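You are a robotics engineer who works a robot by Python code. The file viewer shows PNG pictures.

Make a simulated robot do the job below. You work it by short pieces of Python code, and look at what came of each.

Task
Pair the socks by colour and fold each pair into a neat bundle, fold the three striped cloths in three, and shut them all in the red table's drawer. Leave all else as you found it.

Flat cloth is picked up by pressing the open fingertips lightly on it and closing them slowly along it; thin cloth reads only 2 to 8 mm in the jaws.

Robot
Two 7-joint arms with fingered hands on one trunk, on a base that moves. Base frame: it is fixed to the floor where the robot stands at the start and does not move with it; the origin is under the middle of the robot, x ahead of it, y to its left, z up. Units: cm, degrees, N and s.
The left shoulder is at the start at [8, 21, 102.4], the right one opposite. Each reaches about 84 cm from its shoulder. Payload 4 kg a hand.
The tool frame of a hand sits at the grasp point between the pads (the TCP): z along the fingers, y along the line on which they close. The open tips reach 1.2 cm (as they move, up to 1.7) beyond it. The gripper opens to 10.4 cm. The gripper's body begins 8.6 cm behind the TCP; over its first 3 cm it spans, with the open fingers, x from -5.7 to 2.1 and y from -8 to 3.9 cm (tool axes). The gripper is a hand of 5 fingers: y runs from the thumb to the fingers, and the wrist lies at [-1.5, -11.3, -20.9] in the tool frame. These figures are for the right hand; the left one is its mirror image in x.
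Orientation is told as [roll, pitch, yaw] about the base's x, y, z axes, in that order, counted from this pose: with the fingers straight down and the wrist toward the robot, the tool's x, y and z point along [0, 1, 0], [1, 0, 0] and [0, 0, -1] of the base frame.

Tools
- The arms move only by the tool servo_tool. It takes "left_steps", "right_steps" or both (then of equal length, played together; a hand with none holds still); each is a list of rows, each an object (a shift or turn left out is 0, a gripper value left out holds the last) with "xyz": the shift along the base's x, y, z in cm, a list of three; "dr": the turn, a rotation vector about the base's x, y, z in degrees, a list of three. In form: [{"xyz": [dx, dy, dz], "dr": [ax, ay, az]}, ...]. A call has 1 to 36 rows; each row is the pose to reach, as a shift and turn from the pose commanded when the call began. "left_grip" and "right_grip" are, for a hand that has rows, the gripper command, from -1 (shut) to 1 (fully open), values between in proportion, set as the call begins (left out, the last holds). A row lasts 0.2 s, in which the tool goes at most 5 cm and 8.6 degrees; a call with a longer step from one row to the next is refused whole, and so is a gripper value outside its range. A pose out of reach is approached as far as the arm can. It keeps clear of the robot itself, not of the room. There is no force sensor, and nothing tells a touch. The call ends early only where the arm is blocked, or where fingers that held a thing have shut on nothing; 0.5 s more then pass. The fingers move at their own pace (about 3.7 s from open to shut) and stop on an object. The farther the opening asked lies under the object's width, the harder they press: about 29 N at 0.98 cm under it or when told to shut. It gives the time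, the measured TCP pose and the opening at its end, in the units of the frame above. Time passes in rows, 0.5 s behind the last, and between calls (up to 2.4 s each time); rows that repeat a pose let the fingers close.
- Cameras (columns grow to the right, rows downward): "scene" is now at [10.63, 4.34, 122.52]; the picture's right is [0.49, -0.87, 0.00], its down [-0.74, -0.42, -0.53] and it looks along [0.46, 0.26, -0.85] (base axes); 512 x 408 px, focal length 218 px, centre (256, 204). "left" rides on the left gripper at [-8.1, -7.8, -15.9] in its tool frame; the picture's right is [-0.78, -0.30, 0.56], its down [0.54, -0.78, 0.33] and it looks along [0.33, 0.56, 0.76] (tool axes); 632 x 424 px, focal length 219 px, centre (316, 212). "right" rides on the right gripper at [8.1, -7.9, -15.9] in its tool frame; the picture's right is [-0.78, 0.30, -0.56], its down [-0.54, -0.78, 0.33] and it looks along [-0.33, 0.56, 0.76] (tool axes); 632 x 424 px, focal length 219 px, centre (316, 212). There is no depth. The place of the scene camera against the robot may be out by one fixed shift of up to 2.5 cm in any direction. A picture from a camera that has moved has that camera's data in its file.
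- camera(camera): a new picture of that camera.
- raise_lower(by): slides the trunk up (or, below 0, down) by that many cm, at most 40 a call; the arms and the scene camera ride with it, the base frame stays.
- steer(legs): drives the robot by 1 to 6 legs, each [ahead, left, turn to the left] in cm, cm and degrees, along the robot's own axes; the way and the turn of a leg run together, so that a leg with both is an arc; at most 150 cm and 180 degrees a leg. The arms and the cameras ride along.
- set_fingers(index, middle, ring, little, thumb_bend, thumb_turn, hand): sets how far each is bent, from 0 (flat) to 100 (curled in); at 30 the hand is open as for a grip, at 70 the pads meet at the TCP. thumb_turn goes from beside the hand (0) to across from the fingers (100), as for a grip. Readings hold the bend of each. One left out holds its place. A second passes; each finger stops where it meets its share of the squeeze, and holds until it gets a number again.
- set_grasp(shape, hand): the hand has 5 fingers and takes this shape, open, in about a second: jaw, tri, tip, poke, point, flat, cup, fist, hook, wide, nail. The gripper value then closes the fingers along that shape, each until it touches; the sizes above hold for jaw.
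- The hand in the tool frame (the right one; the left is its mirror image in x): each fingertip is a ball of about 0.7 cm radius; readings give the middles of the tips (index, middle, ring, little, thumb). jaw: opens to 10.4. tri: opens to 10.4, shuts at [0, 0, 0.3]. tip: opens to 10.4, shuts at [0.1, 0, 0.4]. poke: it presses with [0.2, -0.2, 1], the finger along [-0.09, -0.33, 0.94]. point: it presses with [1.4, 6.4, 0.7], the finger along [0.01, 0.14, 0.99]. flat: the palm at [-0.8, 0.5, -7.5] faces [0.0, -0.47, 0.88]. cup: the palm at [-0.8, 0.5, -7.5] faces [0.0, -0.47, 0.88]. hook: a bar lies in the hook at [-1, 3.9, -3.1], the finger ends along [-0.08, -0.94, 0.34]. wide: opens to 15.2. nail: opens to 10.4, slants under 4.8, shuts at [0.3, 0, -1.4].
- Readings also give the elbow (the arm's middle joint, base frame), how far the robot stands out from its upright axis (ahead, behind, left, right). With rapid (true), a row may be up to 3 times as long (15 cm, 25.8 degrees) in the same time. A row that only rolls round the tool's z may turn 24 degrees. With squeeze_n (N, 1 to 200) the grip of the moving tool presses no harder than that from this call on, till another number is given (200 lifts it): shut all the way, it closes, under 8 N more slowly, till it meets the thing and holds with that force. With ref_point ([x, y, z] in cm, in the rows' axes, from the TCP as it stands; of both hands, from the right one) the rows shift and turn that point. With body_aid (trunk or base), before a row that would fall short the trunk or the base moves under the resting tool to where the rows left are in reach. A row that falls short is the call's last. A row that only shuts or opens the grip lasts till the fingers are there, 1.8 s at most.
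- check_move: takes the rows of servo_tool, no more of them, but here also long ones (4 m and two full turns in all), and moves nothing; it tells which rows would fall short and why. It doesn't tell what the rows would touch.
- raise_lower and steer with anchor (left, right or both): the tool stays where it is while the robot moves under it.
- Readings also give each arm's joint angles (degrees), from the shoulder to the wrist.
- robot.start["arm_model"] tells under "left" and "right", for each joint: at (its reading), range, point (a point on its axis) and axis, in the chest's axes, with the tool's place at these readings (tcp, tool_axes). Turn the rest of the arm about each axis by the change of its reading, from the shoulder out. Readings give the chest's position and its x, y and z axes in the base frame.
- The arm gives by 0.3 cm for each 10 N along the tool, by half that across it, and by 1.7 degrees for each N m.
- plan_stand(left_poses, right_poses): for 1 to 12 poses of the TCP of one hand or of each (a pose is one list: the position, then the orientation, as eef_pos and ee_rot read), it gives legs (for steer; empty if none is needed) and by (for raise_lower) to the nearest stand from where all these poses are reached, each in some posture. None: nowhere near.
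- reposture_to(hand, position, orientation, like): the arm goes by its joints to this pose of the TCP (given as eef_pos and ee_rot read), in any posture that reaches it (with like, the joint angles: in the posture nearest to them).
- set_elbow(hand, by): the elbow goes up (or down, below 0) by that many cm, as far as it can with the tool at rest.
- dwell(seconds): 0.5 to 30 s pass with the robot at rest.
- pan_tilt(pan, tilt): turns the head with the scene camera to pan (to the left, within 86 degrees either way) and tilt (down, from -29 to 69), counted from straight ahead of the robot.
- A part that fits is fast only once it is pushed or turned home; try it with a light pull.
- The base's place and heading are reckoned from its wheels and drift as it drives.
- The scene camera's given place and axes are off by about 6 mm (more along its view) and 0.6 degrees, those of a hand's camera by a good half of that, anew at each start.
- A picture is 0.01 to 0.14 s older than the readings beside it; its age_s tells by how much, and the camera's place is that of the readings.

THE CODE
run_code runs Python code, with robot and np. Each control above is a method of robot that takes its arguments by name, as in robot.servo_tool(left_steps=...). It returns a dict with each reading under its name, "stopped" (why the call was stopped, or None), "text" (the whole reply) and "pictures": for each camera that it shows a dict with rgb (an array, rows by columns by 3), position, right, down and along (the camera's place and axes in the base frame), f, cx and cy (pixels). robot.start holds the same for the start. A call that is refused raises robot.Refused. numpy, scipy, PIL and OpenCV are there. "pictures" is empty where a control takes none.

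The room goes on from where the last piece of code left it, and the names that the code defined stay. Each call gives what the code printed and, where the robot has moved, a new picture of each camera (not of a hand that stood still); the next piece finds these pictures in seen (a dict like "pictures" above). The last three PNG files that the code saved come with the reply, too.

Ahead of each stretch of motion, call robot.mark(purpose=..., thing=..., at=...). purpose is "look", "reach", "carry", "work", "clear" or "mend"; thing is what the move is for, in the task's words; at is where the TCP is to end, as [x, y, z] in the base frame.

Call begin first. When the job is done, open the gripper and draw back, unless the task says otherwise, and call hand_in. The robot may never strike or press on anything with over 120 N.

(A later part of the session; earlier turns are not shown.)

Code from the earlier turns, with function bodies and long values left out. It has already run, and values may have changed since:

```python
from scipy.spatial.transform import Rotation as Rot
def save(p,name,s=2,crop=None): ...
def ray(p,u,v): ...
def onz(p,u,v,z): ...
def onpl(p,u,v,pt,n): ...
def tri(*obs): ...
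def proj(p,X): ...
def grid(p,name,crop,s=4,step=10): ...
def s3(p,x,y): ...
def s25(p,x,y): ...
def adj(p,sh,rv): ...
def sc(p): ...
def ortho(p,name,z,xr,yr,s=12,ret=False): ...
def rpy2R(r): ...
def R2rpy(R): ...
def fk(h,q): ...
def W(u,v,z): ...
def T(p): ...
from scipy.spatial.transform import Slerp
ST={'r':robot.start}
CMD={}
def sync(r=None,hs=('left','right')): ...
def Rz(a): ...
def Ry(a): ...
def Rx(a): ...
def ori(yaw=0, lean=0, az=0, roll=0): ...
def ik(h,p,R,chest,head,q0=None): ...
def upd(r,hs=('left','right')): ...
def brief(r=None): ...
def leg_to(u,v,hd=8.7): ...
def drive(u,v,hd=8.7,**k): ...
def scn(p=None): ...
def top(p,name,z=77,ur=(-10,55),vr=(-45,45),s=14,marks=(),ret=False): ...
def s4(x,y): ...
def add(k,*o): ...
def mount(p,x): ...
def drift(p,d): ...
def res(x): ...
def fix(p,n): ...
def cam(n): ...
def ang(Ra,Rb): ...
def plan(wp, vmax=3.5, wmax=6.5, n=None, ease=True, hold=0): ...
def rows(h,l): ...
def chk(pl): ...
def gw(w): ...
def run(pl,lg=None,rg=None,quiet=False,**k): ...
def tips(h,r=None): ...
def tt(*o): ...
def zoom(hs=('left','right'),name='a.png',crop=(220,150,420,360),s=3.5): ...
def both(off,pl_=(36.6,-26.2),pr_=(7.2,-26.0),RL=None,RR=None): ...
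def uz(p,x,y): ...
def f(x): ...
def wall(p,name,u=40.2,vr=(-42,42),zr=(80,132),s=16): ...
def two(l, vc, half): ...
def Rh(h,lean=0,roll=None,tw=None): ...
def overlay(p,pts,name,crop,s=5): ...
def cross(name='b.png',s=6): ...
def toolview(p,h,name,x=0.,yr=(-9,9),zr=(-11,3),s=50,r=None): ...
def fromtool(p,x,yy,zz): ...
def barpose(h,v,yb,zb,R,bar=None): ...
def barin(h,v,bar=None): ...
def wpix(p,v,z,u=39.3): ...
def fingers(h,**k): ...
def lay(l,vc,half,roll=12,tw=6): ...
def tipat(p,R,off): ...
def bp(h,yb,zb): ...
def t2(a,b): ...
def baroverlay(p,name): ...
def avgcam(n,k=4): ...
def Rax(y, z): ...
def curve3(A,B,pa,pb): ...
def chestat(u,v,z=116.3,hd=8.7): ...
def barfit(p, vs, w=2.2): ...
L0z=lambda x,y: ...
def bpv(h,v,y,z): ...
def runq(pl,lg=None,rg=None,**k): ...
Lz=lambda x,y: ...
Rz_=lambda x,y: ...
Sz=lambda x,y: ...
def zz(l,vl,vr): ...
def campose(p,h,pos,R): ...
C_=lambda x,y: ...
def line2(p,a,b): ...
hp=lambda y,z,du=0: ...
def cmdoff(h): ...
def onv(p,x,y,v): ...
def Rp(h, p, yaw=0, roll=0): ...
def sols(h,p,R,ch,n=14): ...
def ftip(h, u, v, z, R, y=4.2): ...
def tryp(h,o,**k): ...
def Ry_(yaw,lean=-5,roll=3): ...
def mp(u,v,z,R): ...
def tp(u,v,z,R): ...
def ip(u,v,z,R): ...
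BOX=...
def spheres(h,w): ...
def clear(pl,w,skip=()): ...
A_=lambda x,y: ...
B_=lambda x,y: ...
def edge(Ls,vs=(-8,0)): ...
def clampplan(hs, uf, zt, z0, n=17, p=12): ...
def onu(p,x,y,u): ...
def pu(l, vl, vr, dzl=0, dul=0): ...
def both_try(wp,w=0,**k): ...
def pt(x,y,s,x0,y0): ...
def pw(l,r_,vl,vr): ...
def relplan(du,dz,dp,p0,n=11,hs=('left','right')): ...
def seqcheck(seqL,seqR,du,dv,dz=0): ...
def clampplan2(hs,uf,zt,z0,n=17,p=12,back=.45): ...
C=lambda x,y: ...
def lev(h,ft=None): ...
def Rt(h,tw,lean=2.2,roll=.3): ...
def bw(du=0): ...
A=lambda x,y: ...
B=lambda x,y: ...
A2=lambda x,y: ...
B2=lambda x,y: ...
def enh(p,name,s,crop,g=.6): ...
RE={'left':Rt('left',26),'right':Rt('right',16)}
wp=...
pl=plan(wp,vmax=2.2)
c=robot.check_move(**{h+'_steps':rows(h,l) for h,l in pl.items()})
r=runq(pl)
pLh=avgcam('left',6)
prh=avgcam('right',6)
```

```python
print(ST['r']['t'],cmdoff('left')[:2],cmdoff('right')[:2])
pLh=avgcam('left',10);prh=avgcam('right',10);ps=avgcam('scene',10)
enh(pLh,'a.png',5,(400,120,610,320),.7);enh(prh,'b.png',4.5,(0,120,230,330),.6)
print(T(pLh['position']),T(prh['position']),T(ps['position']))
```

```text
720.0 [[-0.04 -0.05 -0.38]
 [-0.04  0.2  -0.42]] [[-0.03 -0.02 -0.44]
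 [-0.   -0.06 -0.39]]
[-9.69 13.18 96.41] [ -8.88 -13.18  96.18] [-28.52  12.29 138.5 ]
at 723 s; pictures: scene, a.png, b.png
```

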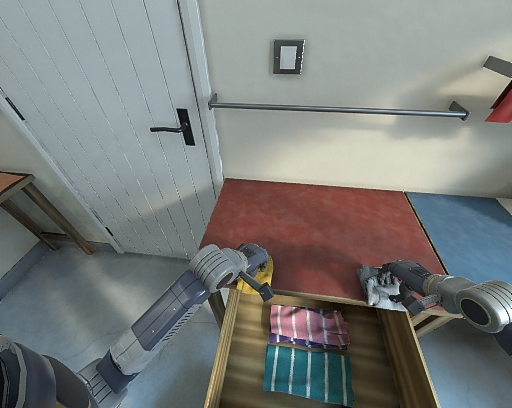

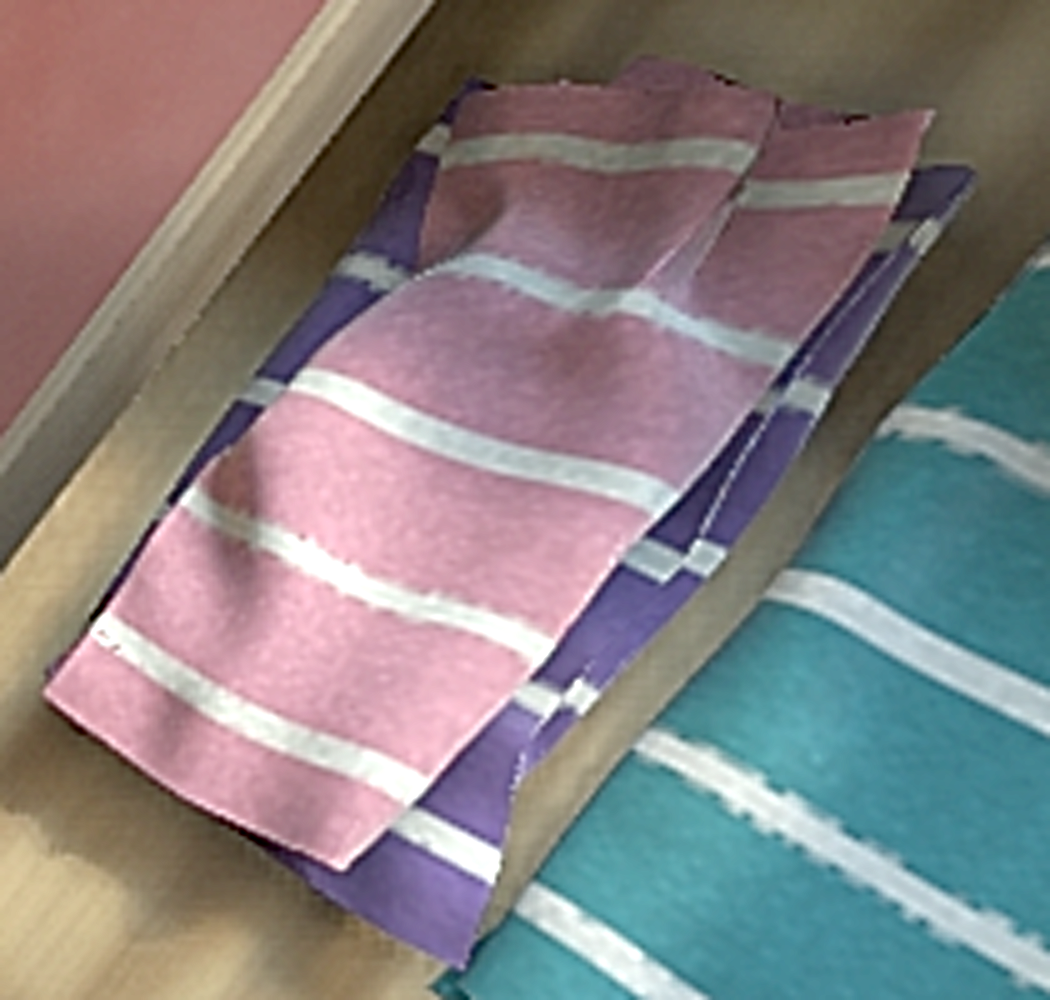

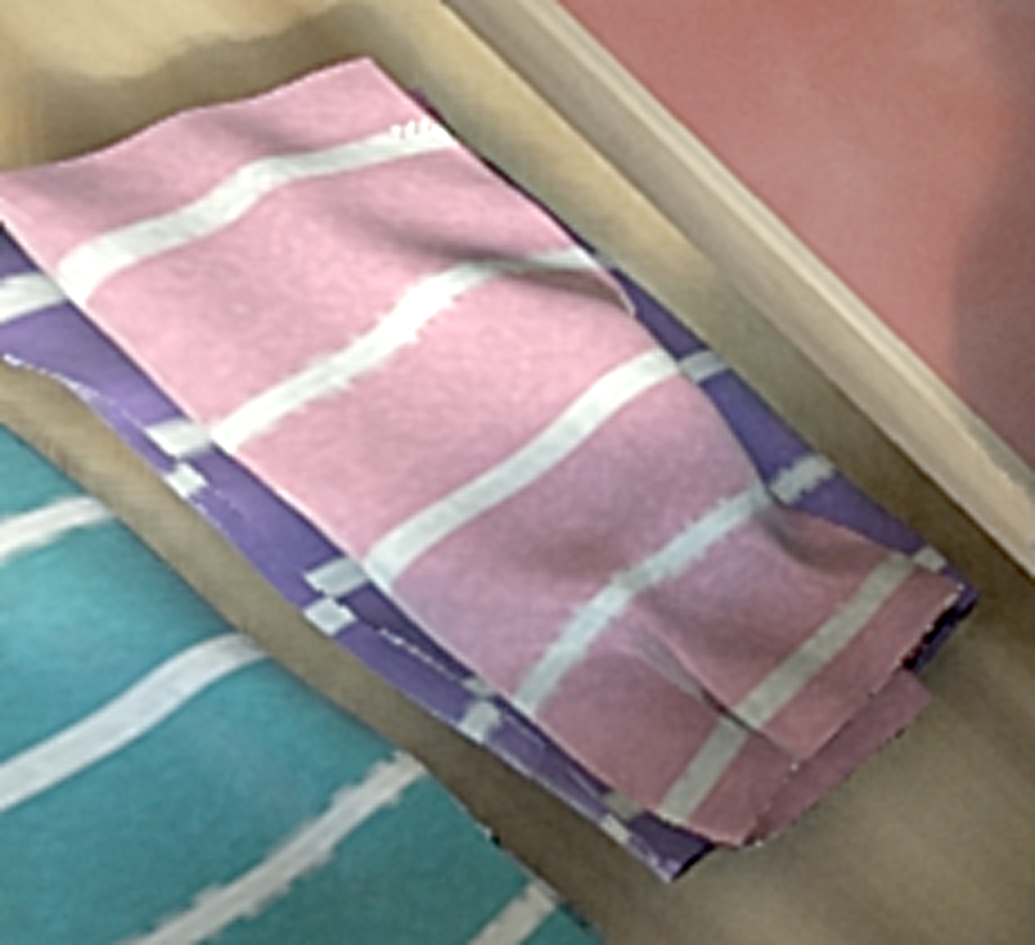

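```python
A=lambda x,y:(pLh,*pt(x,y,5,400,120));B=lambda x,y:(prh,*pt(x,y,4.5,0,120))
for nm,a,b in [('far-left',(45,692),(370,60)),('s1 far',(100,632),(445,133)),('s1 near',(420,792),(72,290)),('s2 far',(190,498),(590,260)),('s2 near',(545,655),(222,440)),('s3 far',(298,380),(670,362)),('s3 near',(668,505),(375,575)),('s4 far',(445,265),(765,495)),('s4 near',(785,355),(520,712)),('s4 pleat',(625,300),(620,585)),('s5 far',(445,152),(905,560)),('s5 pleat',(748,157),(755,718)),('s5 near',(903,188),(668,815)),('near right',(932,112),(738,848)),('pleat end',(778,98),(803,760)),('far right',(470,95),(958,590)),('lower corner',(640,58),(930,695)),('purple near right',(975,172),(672,880)),('purple s3 top end',(672,570),(312,580)),('purple s3 far',(250,392),(722,362)),('teal s3 far',(770,588),(255,648))]:
    x,e=tt(A(*a),B(*b));print(nm,x.round(1),e)
```

```text
far-left [ 1.7 11.9 60.2] [0.06, 0.06]
s1 far [ 1.7  9.3 59.6] [0.02, 0.02]
s1 near [-7.1  8.5 59.9] [0.03, 0.03]
s2 far [ 2.   4.1 59.2] [0.01, 0.01]
s2 near [-7.5  3.7 59.5] [0.05, 0.05]
s3 far [ 1.2 -0.4 60.3] [0.07, 0.07]
s3 near [-7.5 -1.2 59.4] [0.04, 0.04]
s4 far [ 0.1 -5.4 60. ] [0.12, 0.12]
s4 near [-7.7 -6.2 58.9] [0.15, 0.15]
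s4 pleat [-4.3 -5.4 61. ] [0.01, 0.01]
s5 far [ 2.2 -9.6 58.7] [0.12, 0.12]
s5 pleat [ -4.5 -10.6  60.2] [0.02, 0.02]
s5 near [ -7.4 -11.   59.6] [0.05, 0.05]
near right [ -7.  -13.   59.8] [0.05, 0.05]
pleat end [ -4.3 -12.4  60.2] [0.15, 0.15]
far right [  2.6 -11.6  58.9] [0.1, 0.1]
lower corner [ -0.7 -13.6  59.2] [0.0, 0.0]
purple near right [ -8.4 -12.4  58.7] [0.11, 0.11]
purple s3 top end [-8.4 -0.1 58.2] [0.08, 0.08]
purple s3 far [ 3.  -0.3 57.8] [0.01, 0.01]
teal s3 far [-10.1  -0.7  57.8] [0.11, 0.11]
at 723 s; pictures: none, as the robot has not moved
```

```python
pl0=plan({'left':[((-0.05,17.0,80.35),None)],'right':[((-0.45,-18.8,80.3),None)]},n=4)
sv=dict(CMD)
for h in pl0: CMD[h]=pl0[h][-1]
pl1=plan({'left':[((0.2,17.0,83),None),((1.5,18.5,87),None)],'right':[((-0.2,-18.8,83),None),((1.5,-17.3,87),None)]},vmax=1.3)
CMD.update(sv)
c=robot.check_move(**{h+'_steps':rows(h,pl0[h]+pl1[h]) for h in pl0});print(c['text'][:100]);assert c['text'].startswith('every row')
r=runq(pl0)
pLh=avgcam('left',3);prh=avgcam('right',3);top(pLh,'a.png',78.7,(-8,14),(6,30),32);top(prh,'b.png',78.7,(-8,14),(-30,-6),32)
```

```text
every row is in reach
left fingertips at the last pose, as now bent (base frame): [[45.9, 42.4, 86.7
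t 724.5 stopped None base [-40.74   9.96] 8.6 chest z 116.32
  left [-0.03 16.87 80.69] cmd [-0.05 17.   80.35] rpy [ -0.1  -2.6 -25.8] w 2.74 elb [-31.  42.  88.] q [  69.   21. -100.  117.   13.  -73.   15.]
  right [ -0.41 -18.78  80.65] cmd [ -0.45 -18.8   80.3 ] rpy [ 0.4 -2.6 16.3] w 2.87 elb [-39. -37. 102.] q [  99.   59. -110.  115.   49.  -48.    8.]
at 725 s; pictures: scene, right, left, a.png, b.png
```

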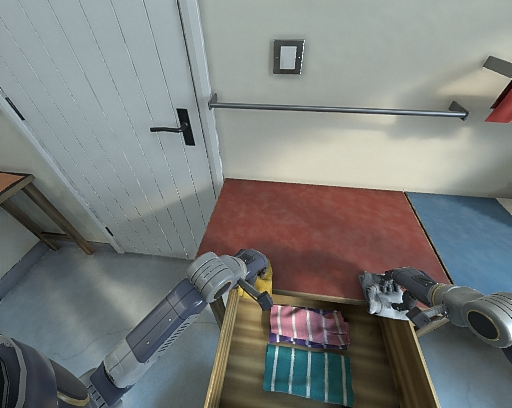

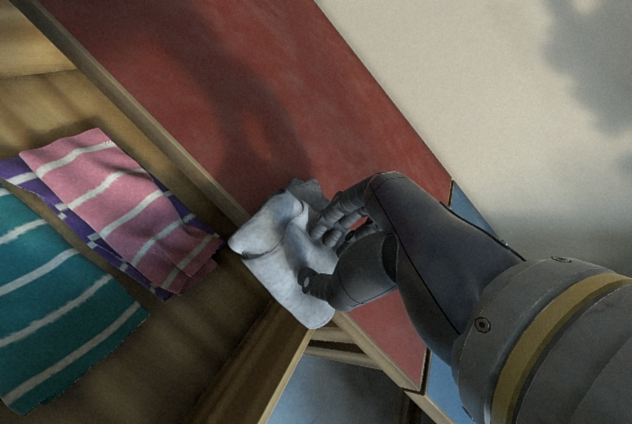

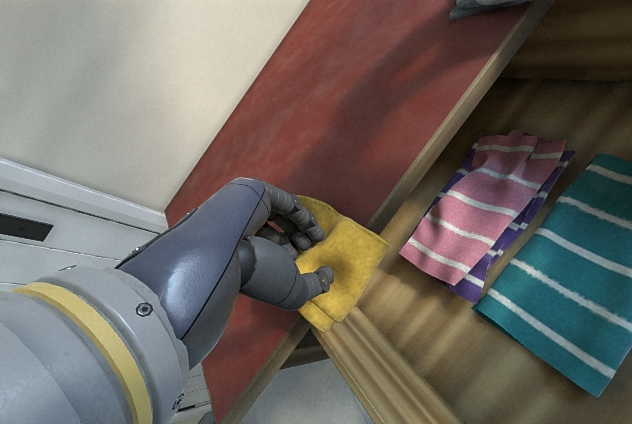

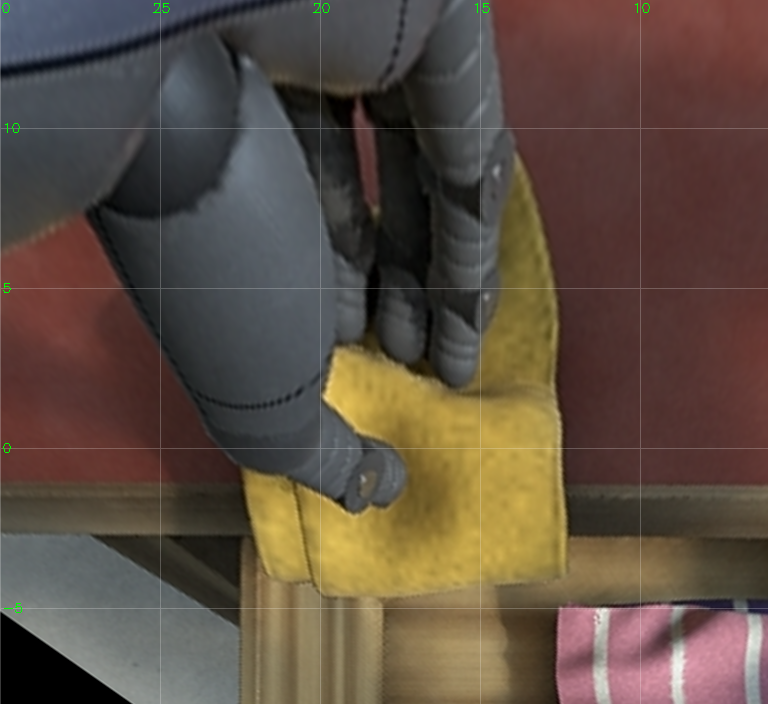

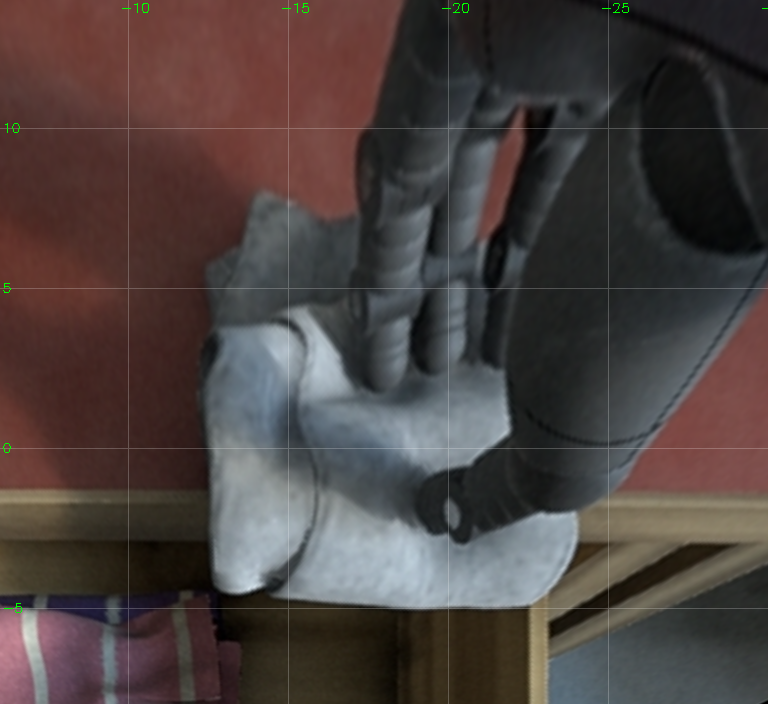

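```python
robot.mark(purpose="clear",thing="sock bundles",at=list(W(1.5,-17.3,87)))
pl=plan({'left':[((-0.05,17.0,83.3),None)],'right':[((-0.3,-18.8,83.3),None)]},vmax=.8)
r=runq(pl)
pLh=avgcam('left',3);prh=avgcam('right',3);top(pLh,'a.png',78.7,(-8,14),(6,30),32);top(prh,'b.png',78.7,(-8,14),(-30,-6),32);ps=avgcam('scene',4);save(ps,'c.png',5,(220,240,430,335))
```

```text
t 727.2 stopped None base [-40.74   9.96] 8.6 chest z 116.32
  left [-0.   16.98 83.28] cmd [-0.05 17.   83.3 ] rpy [ -0.2  -2.2 -25.9] w 2.81 elb [-29.  42.  89.] q [ 61.  22. -91. 120.  15. -79.  15.]
  right [ -0.31 -18.8   83.3 ] cmd [ -0.3 -18.8  83.3] rpy [ 0.4 -2.  16.3] w 2.9 elb [-38. -37. 103.] q [  98.   62. -106.  117.   53.  -52.    9.]
at 727 s; pictures: scene, right, left, a.png, b.png, c.png
```

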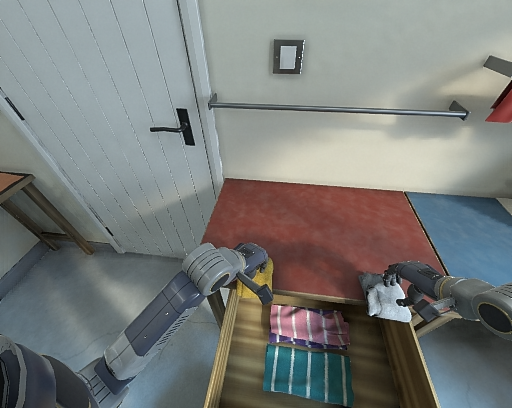

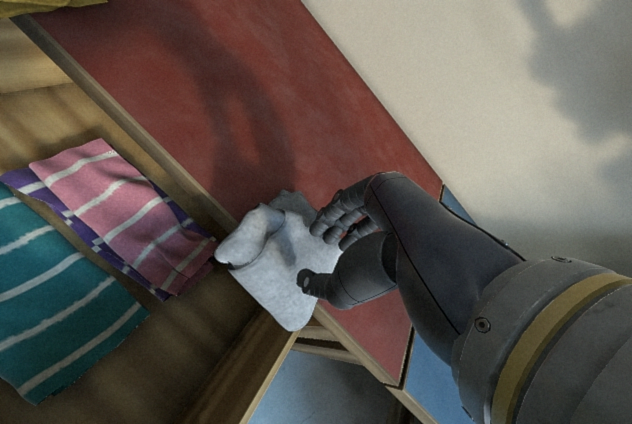

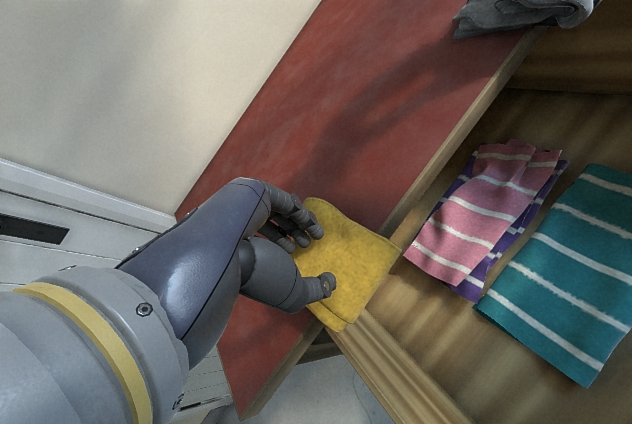

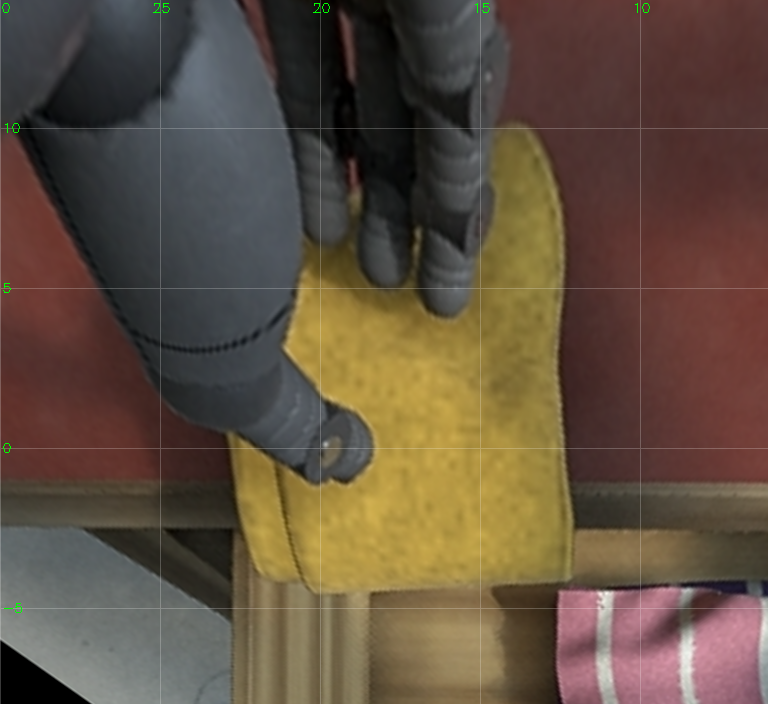

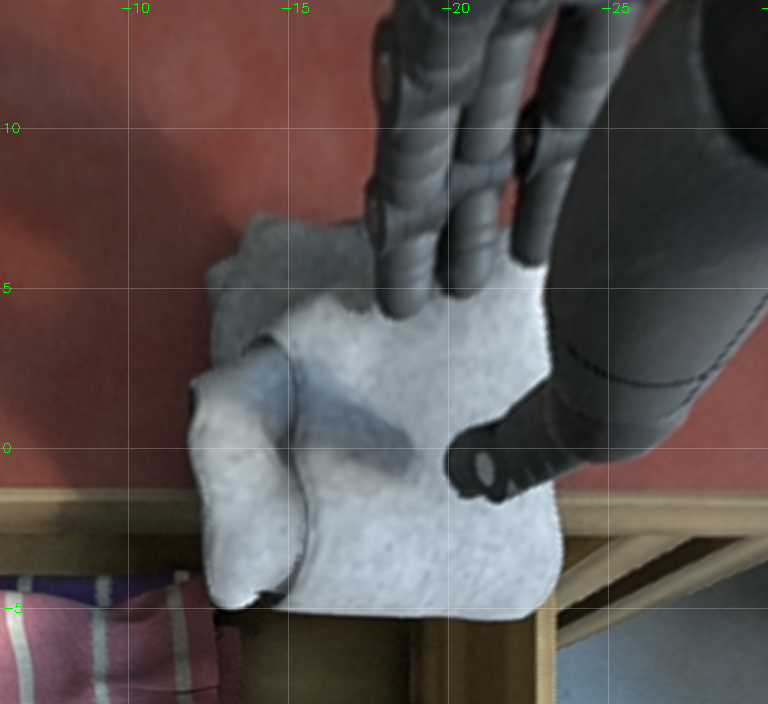

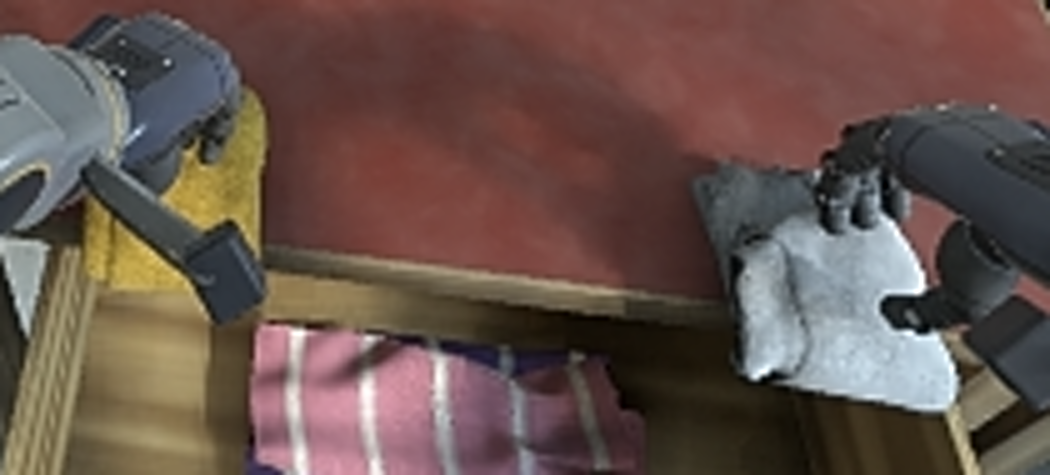

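```python
robot.mark(purpose="carry",thing="yellow sock bundle",at=list(W(1.6,17,80.35)))
L=[(1.0,83.2),(2.0,82.6),(2.4,81.6),(2.4,80.7),(2.4,80.35),(2.15,80.35),(1.8,80.35),(1.5,80.35),(1.5,80.35),(1.5,80.9),(1.5,82),(1.6,83.6),(1.8,85.4),(2,86.6)]
R_=[(-.25,83.7),(-.2,84.4),(-.1,85.2),(0,85.9),(.1,86.4)]+[(.2,86.6)]*9
pl={'left':[(W(u,17,z),RE['left']) for u,z in L],'right':[(W(u,-18.8,z),RE['right']) for u,z in R_]}
c=robot.check_move(**{h+'_steps':rows(h,pl[h]) for h in pl});assert c['text'].startswith('every row')
r=runq(pl)
pLh=avgcam('left',3);prh=avgcam('right',3);top(pLh,'a.png',78.7,(-8,14),(6,30),32);top(prh,'b.png',78.7,(-8,14),(-30,-6),32);ps=avgcam('scene',4);save(ps,'c.png',5,(220,240,430,335))
```

```text
t 730.3 stopped None base [-40.75   9.96] 8.6 chest z 116.32
  left [ 2.02 16.96 86.56] cmd [ 2.  17.  86.6] rpy [ -0.2  -2.2 -25.9] w 2.94 elb [-24.  43.  90.] q [ 46.  30. -76. 119.  21. -84.  18.]
  right [  0.19 -18.81  86.58] cmd [  0.2 -18.8  86.6] rpy [ 0.4 -2.  16.3] w 2.9 elb [-37. -38. 104.] q [  95.   65. -100.  119.   57.  -56.   11.]
at 731 s; pictures: scene, right, left, a.png, b.png, c.png
```

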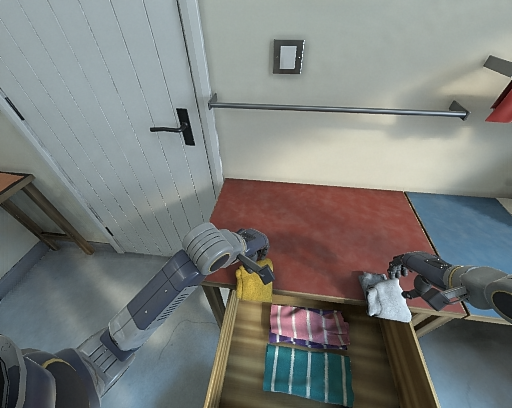

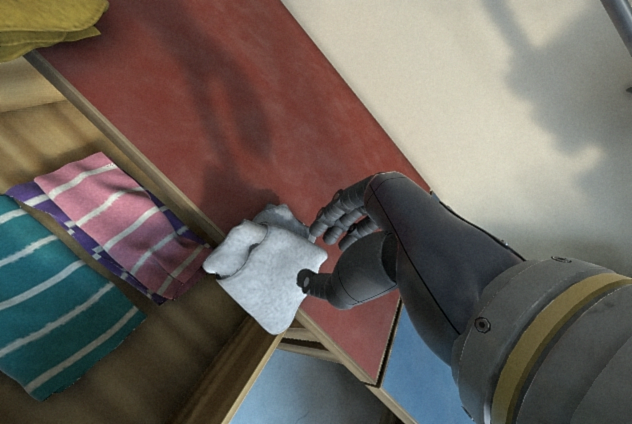

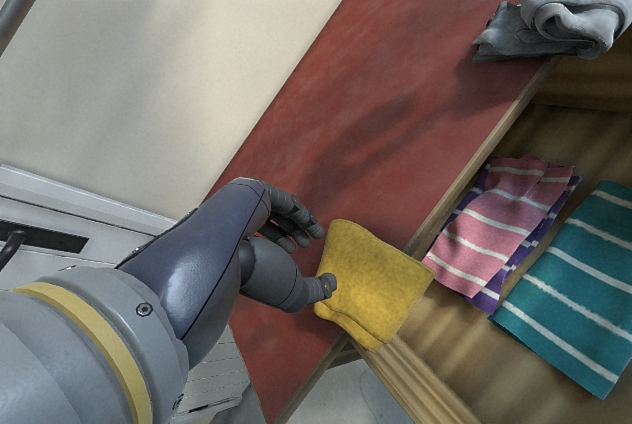

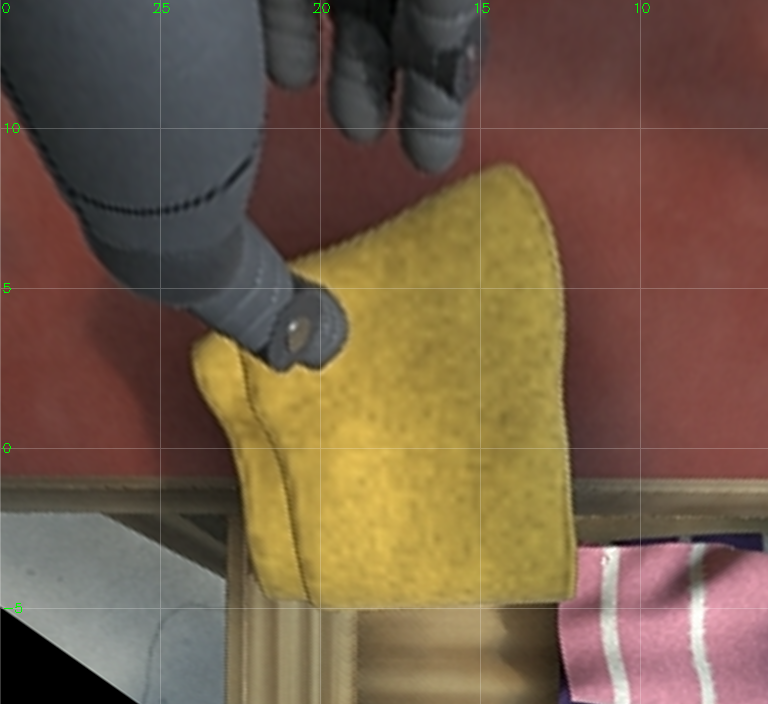

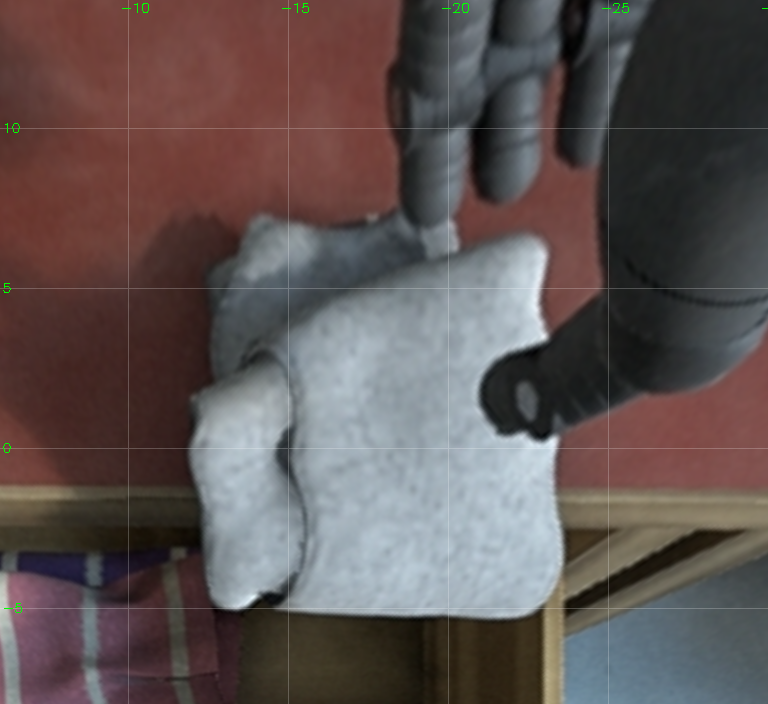

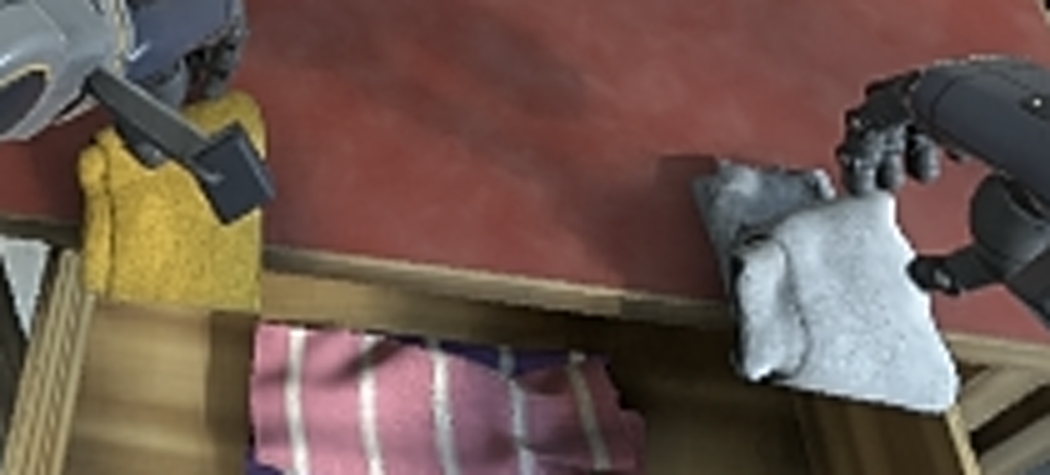

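```python
du,dv=-7.55,-9.96
def turnup(du=0,dv=0,vl=18,vr=-18.3):
    o={}
    for h,v1,y0 in (('left',vl,-154),('right',vr,-164)):
        t=T(CMD[h][0])+[du,dv,0];f=lambda a:t[1]+(v1-t[1])*a
        o[h]=[((-6.5-du,f(.3)-dv,88),Rp(h,86,-105)),((-9-du,f(.65)-dv,86),Rp(h,68,-42)),((-11-du,f(.95)-dv,83),Rp(h,38,0)),((-10.5-du,v1-dv,80.3),Rp(h,14))]
    return o
def turnup2(du=0,dv=0,vl=18,vr=-18.3):
    o={}
    for h,v1 in (('left',vl),('right',vr)):
        t=T(CMD[h][0])+[du,dv,0];f=lambda a:t[1]+(v1-t[1])*a
        R0=CMD[h][1];R1=Rp(h,14);sl=Slerp([0,1],Rot.from_matrix([R0,Rp(h,45,30)]))
        o[h]=[((-6.5-du,f(.35)-dv,88),sl(.5).as_matrix()),((-9.5-du,f(.8)-dv,85),Rp(h,45,30)),((-10.5-du,v1-dv,80.3),R1)]
    return o
for h in ('left','right'): print(h,ang(CMD[h][1],Rp(h,14)),ang(CMD[h][1],Rp(h,45,30)))
# test with targets as they will stand relative to the base after the drive
for fn in (turnup,turnup2):
    pl=plan(fn(du,dv),vmax=3.6,wmax=7.8);c=robot.check_move(**{h+'_steps':rows(h,l) for h,l in pl.items()})
    print(len(pl['left']),[x[:260] for x in c['text'].split('\n') if 'fingertips' not in x])
```

```text
left 160.0707339575067 176.22522709912712
right 167.7788241075581 167.0667696121548
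28 ['every row is in reach']
31 ['right hand would fall short: row 24 (row 24: joint 6, 7 at its end (1 is at the shoulder); short by 0.3 cm and 4.0 degrees; another posture of the arm reaches the last pose; with body_aid the robot looks for a place from which the rows are in reach)']
at 731 s; pictures: scene
```

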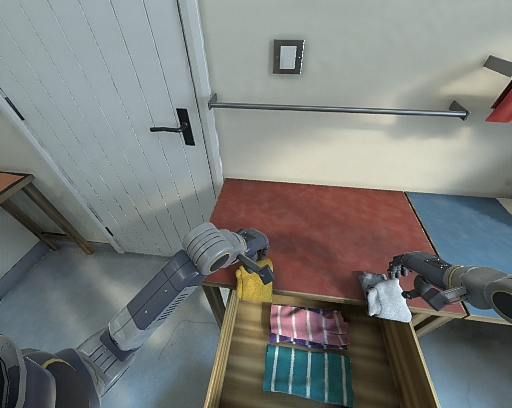

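```python
robot.mark(purpose="reach",thing="sock bundles",at=list(W(-2.4,-18.3,79.3)))
r=drive(-48.3,0);sync(r);brief(r)
BOX['byel']=([-5.2,12,76.8],[8,23.5,82.8]);BOX['bgry']=([-5.4,-24,76.8],[7.5,-12,83])
pl=both_try(turnup(),7,vmax=3.6,wmax=7.8)
rest=[(-2.4,79.3,12),(-3.0,78.8,12),(-8,80,14),(-11,76,16),(-8,70,18),(0,67,20),(0,64,32),(-2,62.5,42),(-8,62.8,48)]
o={h:pl[h][::2]+[pl[h][-1]]+[(W(u,v,z),Rp(h,p)) for u,z,p in rest] for h,v in (('left',18),('right',-18.3))}
c=robot.check_move(**{h+'_steps':rows(h,l) for h,l in o.items()});print([x[:300] for x in c['text'].split('\n') if 'fingertips' not in x])
```

```text
t 732.8 stopped None base [-48.11  -0.28] 8.7 chest z 116.31
  left [-5.52  6.85 86.62] cmd [-5.52  6.85 86.62] rpy [ -0.1  -2.2 -25.9] w 2.94 elb [-32.  33.  90.] q [ 46.  30. -76. 119.  21. -84.  18.]
  right [ -7.34 -28.97  86.61] cmd [ -7.34 -28.97  86.61] rpy [ 0.3 -2.4 15.8] w 2.9 elb [-45. -48. 104.] q [  95.   65. -100.  120.   56.  -56.   12.]
28 ['every row is in reach']
{('right', 'bgry'): (2.6, 'row', 13, 'sph', 10), 'hands': 19.5}
['every row is in reach']
at 733 s; pictures: scene, right, left
```

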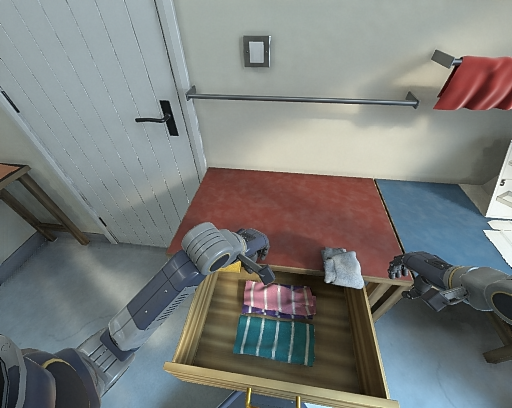

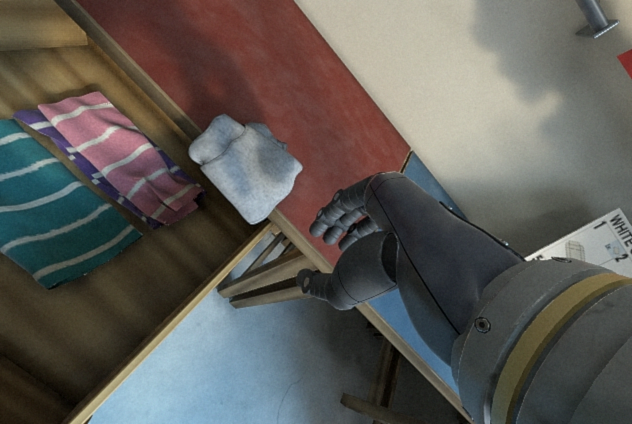

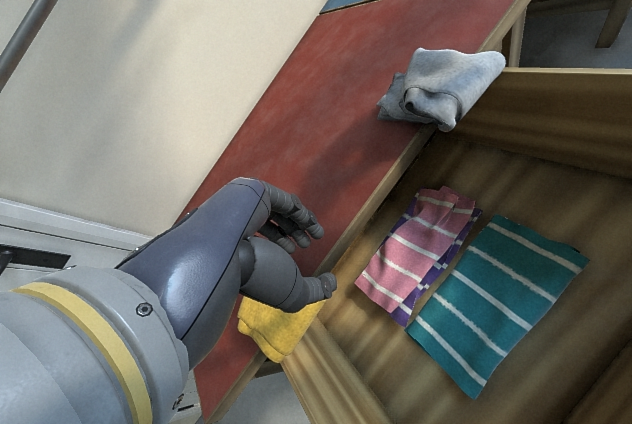

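```python
pLa=avgcam('left',3);pra=avgcam('right',3)
r=run(pl,gw(7),gw(7))
pLh=avgcam('left',4);prh=avgcam('right',4);ps=avgcam('scene',4)
save(pLh,'a.png',5,(270,200,420,350));save(prh,'b.png',5,(210,200,360,350));save(ps,'c.png',5,(180,230,390,325))
```

```text
t 739.4 stopped None base [-48.11  -0.29] 8.8 chest z 116.27
  left [-10.4   18.06  80.33] cmd [-10.5  18.   80.3] rpy [   0.4   75.8 -179.4] w 6.83 elb [-31.  46. 102.] q [  68.   59. -142.  126.   -7.  -74.  -87.]
  right [-10.46 -18.19  80.32] cmd [-10.5 -18.3  80.3] rpy [ -0.2  75.8 179.7] w 7.16 elb [-26. -45. 106.] q [  56.   66. -143.  126.   -4.  -75.  -75.]
at 739 s; pictures: scene, right, left, a.png, b.png, c.png
```

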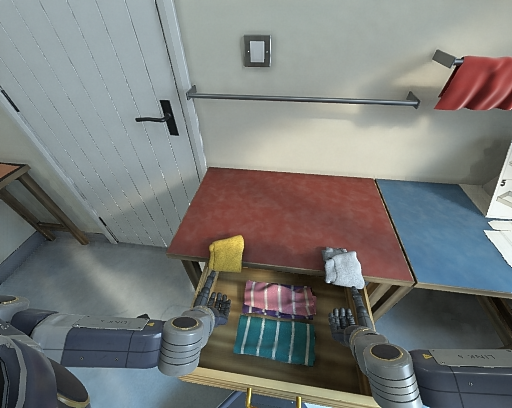

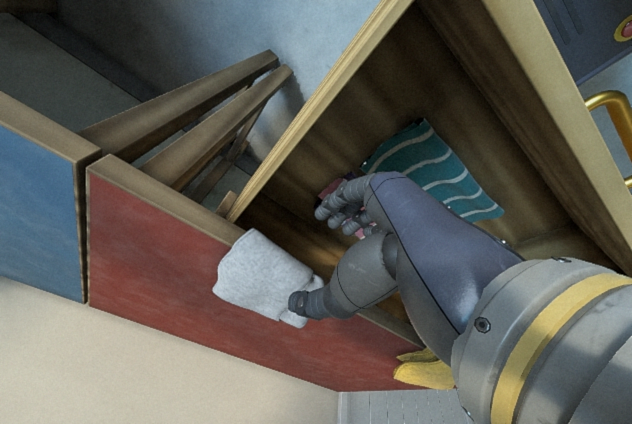

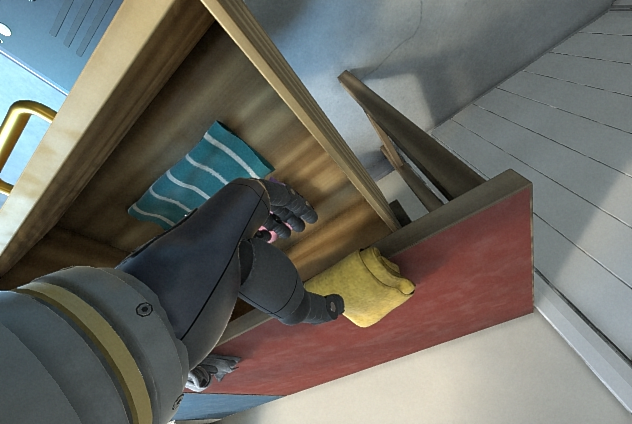

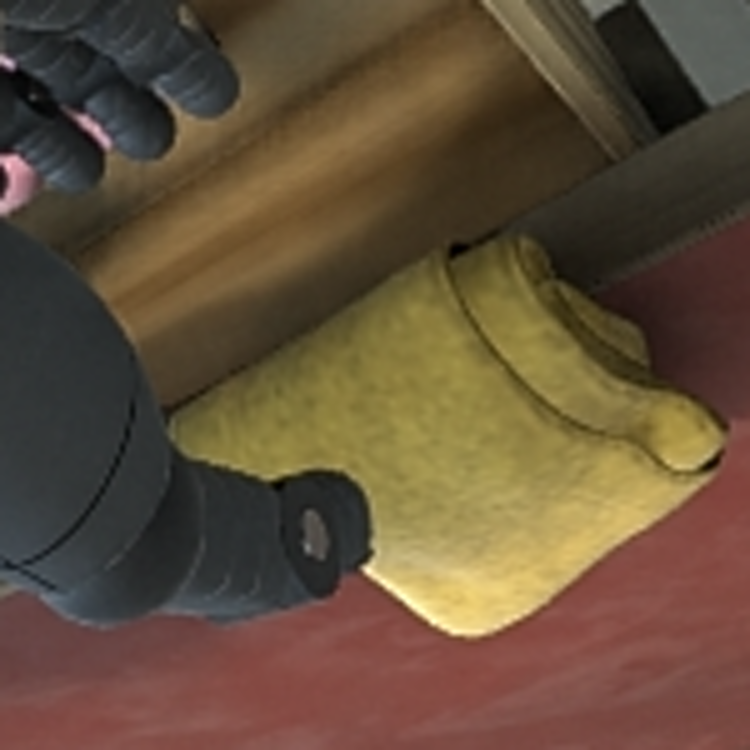

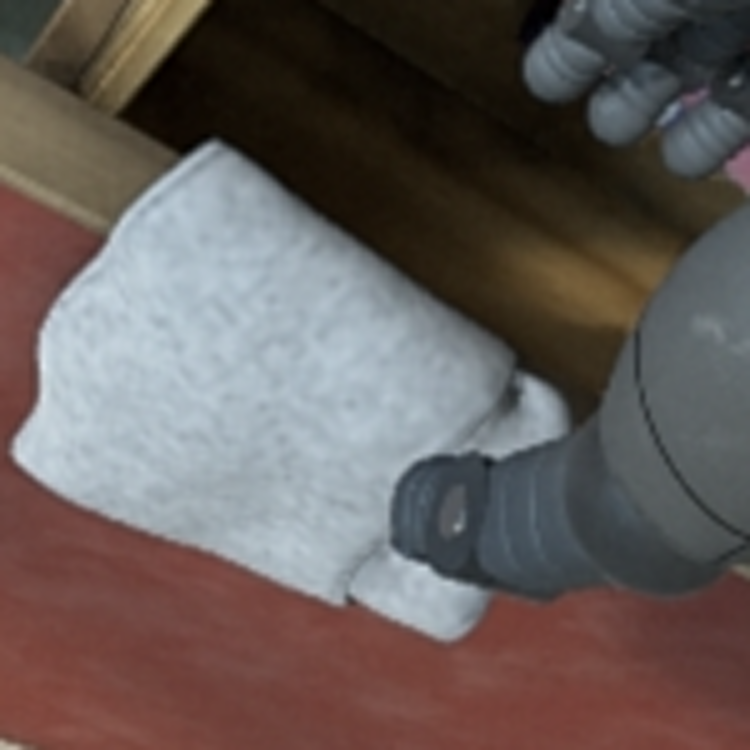

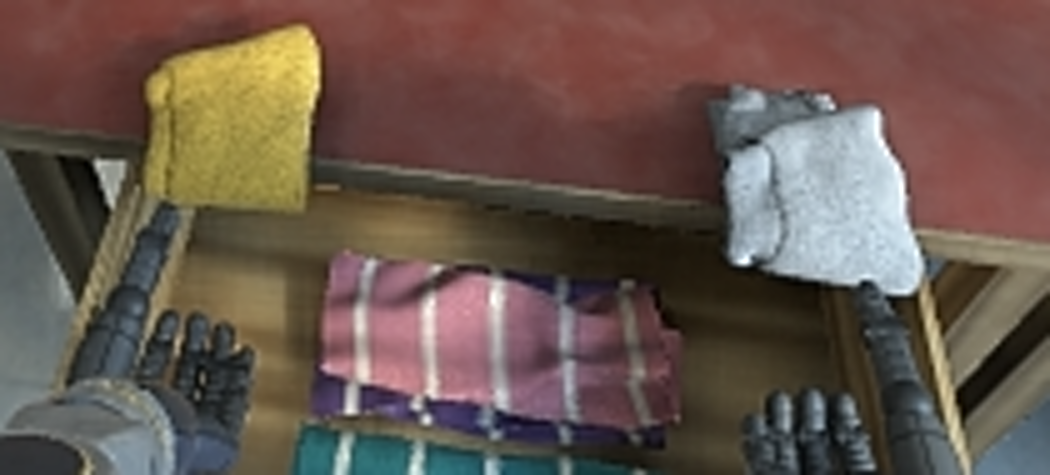

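```python
A=lambda x,y:(pLh,*pt(x,y,5,270,200));B=lambda x,y:(prh,*pt(x,y,5,210,200));C=lambda x,y:(ps,*pt(x,y,5,180,230))
for nm,o in [('y near left',(A(447,247),C(165,203))),('y near right',(A(172,420),C(303,211))),('y far right',(A(470,637),C(308,27))),('g near right',(B(218,140),C(915,293))),('g near left',(B(515,355),C(757,265))),('g far right',(B(12,452),C(877,107)))]:
    x,e=tt(*o);print(nm,x.round(1),e)
# table's front left corner (left cam), front right corner (right cam)
print('L top corner',[T(onz(pLh,532,183,z)).round(1) for z in (78.1,78.7)],'bottom',[T(onz(pLh,510,168,z)).round(1) for z in (75.5,76.1)])
print('L red line',[T(onz(pLh,*pt(600,292,5,270,200),z)).round(1) for z in (78.1,78.7)],'under',[T(onz(pLh,*pt(615,165,5,270,200),z)).round(1) for z in (75.5,76.1)])
print('R top corner',T(onz(prh,87,168,78.1)).round(1),'bottom',T(onz(prh,110,154,75.5)).round(1),'red line',T(onz(prh,*pt(100,238,5,210,200),78.1)).round(1),'under',T(onz(prh,*pt(120,120,5,210,200),75.5)).round(1))
print('walls',[T(onz(pLh,x,y,74.6)).round(1) for x,y in [(392,231),(203,0)]],[T(onz(prh,x,y,74.3)).round(1) for x,y in [(233,222),(413,0)]])
save(pLa,'a.png',4,(220,270,360,380));save(pra,'b.png',5,(175,100,315,235));save(pLa,'c.png',5,(370,35,520,140))
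```

```text
y near left [-5.3 20.2 78.7] [0.12, 0.12]
y near right [-4.6 12.  78.6] [0.23, 0.23]
y far right [ 6.1 13.3 82. ] [0.06, 0.06]
g near right [ -4.9 -23.4  77.1] [0.17, 0.17]
g near left [ -4.5 -14.7  77.6] [0.01, 0.01]
g far right [  5.5 -22.5  80.4] [0.1, 0.1]
L top corner [array([-0.1, 37.2, 78.1]), array([-1.1, 36.7, 78.7])] bottom [array([-0.2, 37.1, 75.5]), array([-1.1, 36.7, 76.1])]
L red line [array([ 0.2, 21.7, 78.1]), array([-0.8, 21.9, 78.7])] under [array([-0.3, 23.5, 75.5]), array([-1.1, 23.6, 76.1])]
R top corner [ -1.8 -38.2  78.1] bottom [ -1.7 -38.3  75.5] red line [ -1.3 -24.   78.1] under [ -1.9 -25.   75.5]
walls [array([ 0.6, 23.4, 74.6]), array([-26.4,  23.7,  74.6])] [array([ -0.5, -25.1,  74.3]), array([-26. , -24.8,  74.3])]
at 739 s; pictures: a.png, b.png, c.png
```

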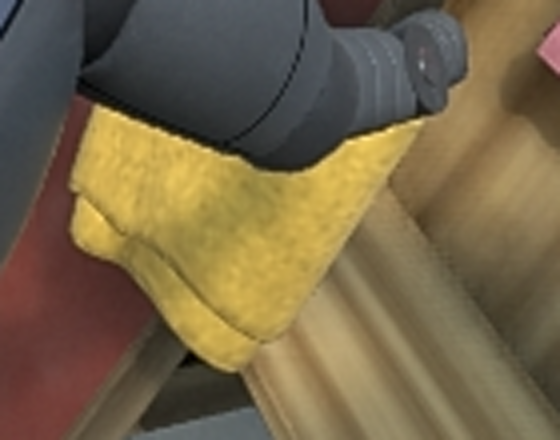

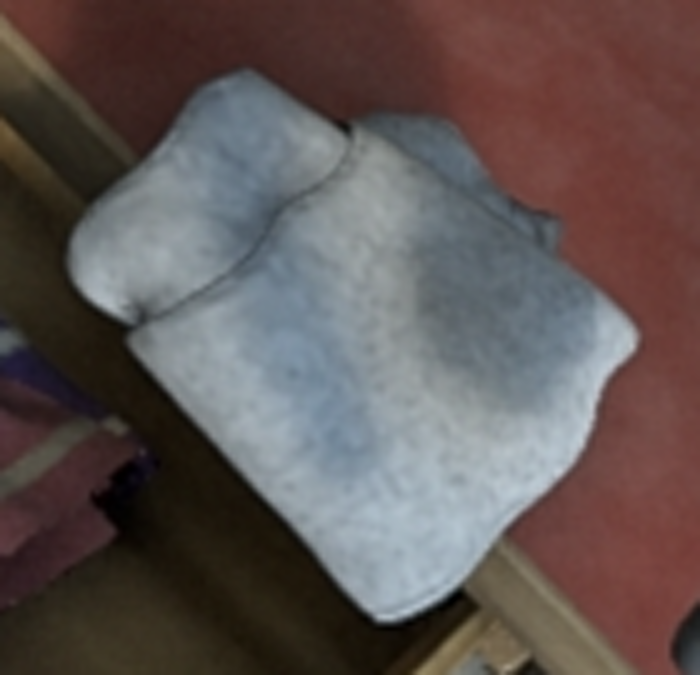

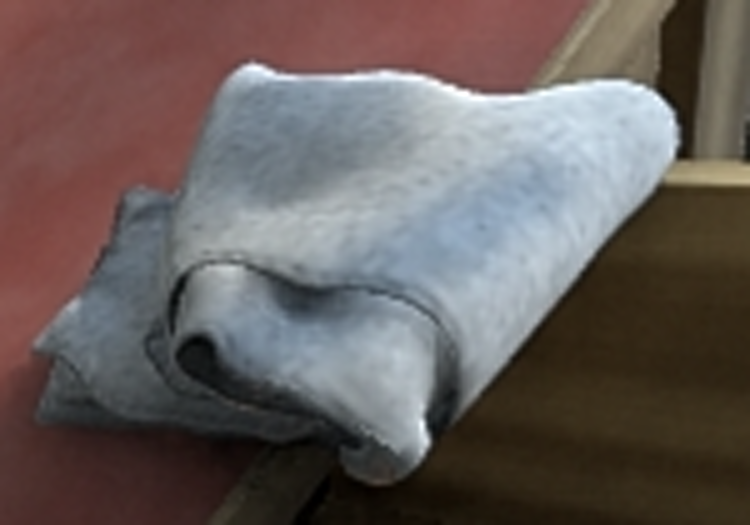

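```python
vL,vR=17.4,-18.3
for k in ('byel','bgry'): BOX.pop(k,None)
pl0=plan(pw([(-7,79.4,12),(-2.2,79.4,12)],[(-7,79.1,12),(-2.4,79.1,12)],vL,vR),vmax=1.8,wmax=4)
n=15
def cl(h,v,u0,u1,z0,z1): return [(W(u0+(u1-u0)*min(1,(i+1)/11),v,z0+(z1-z0)*min(1,(i+1)/11)),Rp(h,12)) for i in range(n)]
pl1={'left':cl('left',vL,-2.2,-2.6,79.4,79.1),'right':cl('right',vR,-2.4,-2.8,79.1,78.8)}
c=robot.check_move(**{h+'_steps':rows(h,pl0[h]+pl1[h]) for h in pl0});print(c['text'][:80]);assert c['text'].startswith('every row');clear(pl0,7)
r=run(pl0)
pLh=avgcam('left',3);prh=avgcam('right',3);save(pLh,'a.png',5,(270,180,420,340));save(prh,'b.png',5,(210,180,360,340))
```

```text
every row is in reach
left fingertips at the last pose, as now bent (base frame)
{('left', 'top'): (0.2, 'row', 6, 'sph', 5), ('right', 'top'): (0.5, 'row', 6, 'sph', 5), 'hands': 21.4}
t 741.3 stopped None base [-48.11  -0.29] 8.8 chest z 116.33
  left [-2.15 17.51 79.46] cmd [-2.2 17.4 79.4] rpy [ -1.2  77.7 179.1] w 6.83 elb [-28.  44. 102.] q [  59.   58. -127.  113.    2.  -67.  -94.]
  right [ -2.37 -18.18  79.12] cmd [ -2.4 -18.3  79.1] rpy [   0.8   78.  -179.3] w 7.16 elb [-24. -44. 107.] q [  51.   69. -133.  113.    4.  -65.  -78.]
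at 741 s; pictures: scene, right, left, a.png, b.png
```

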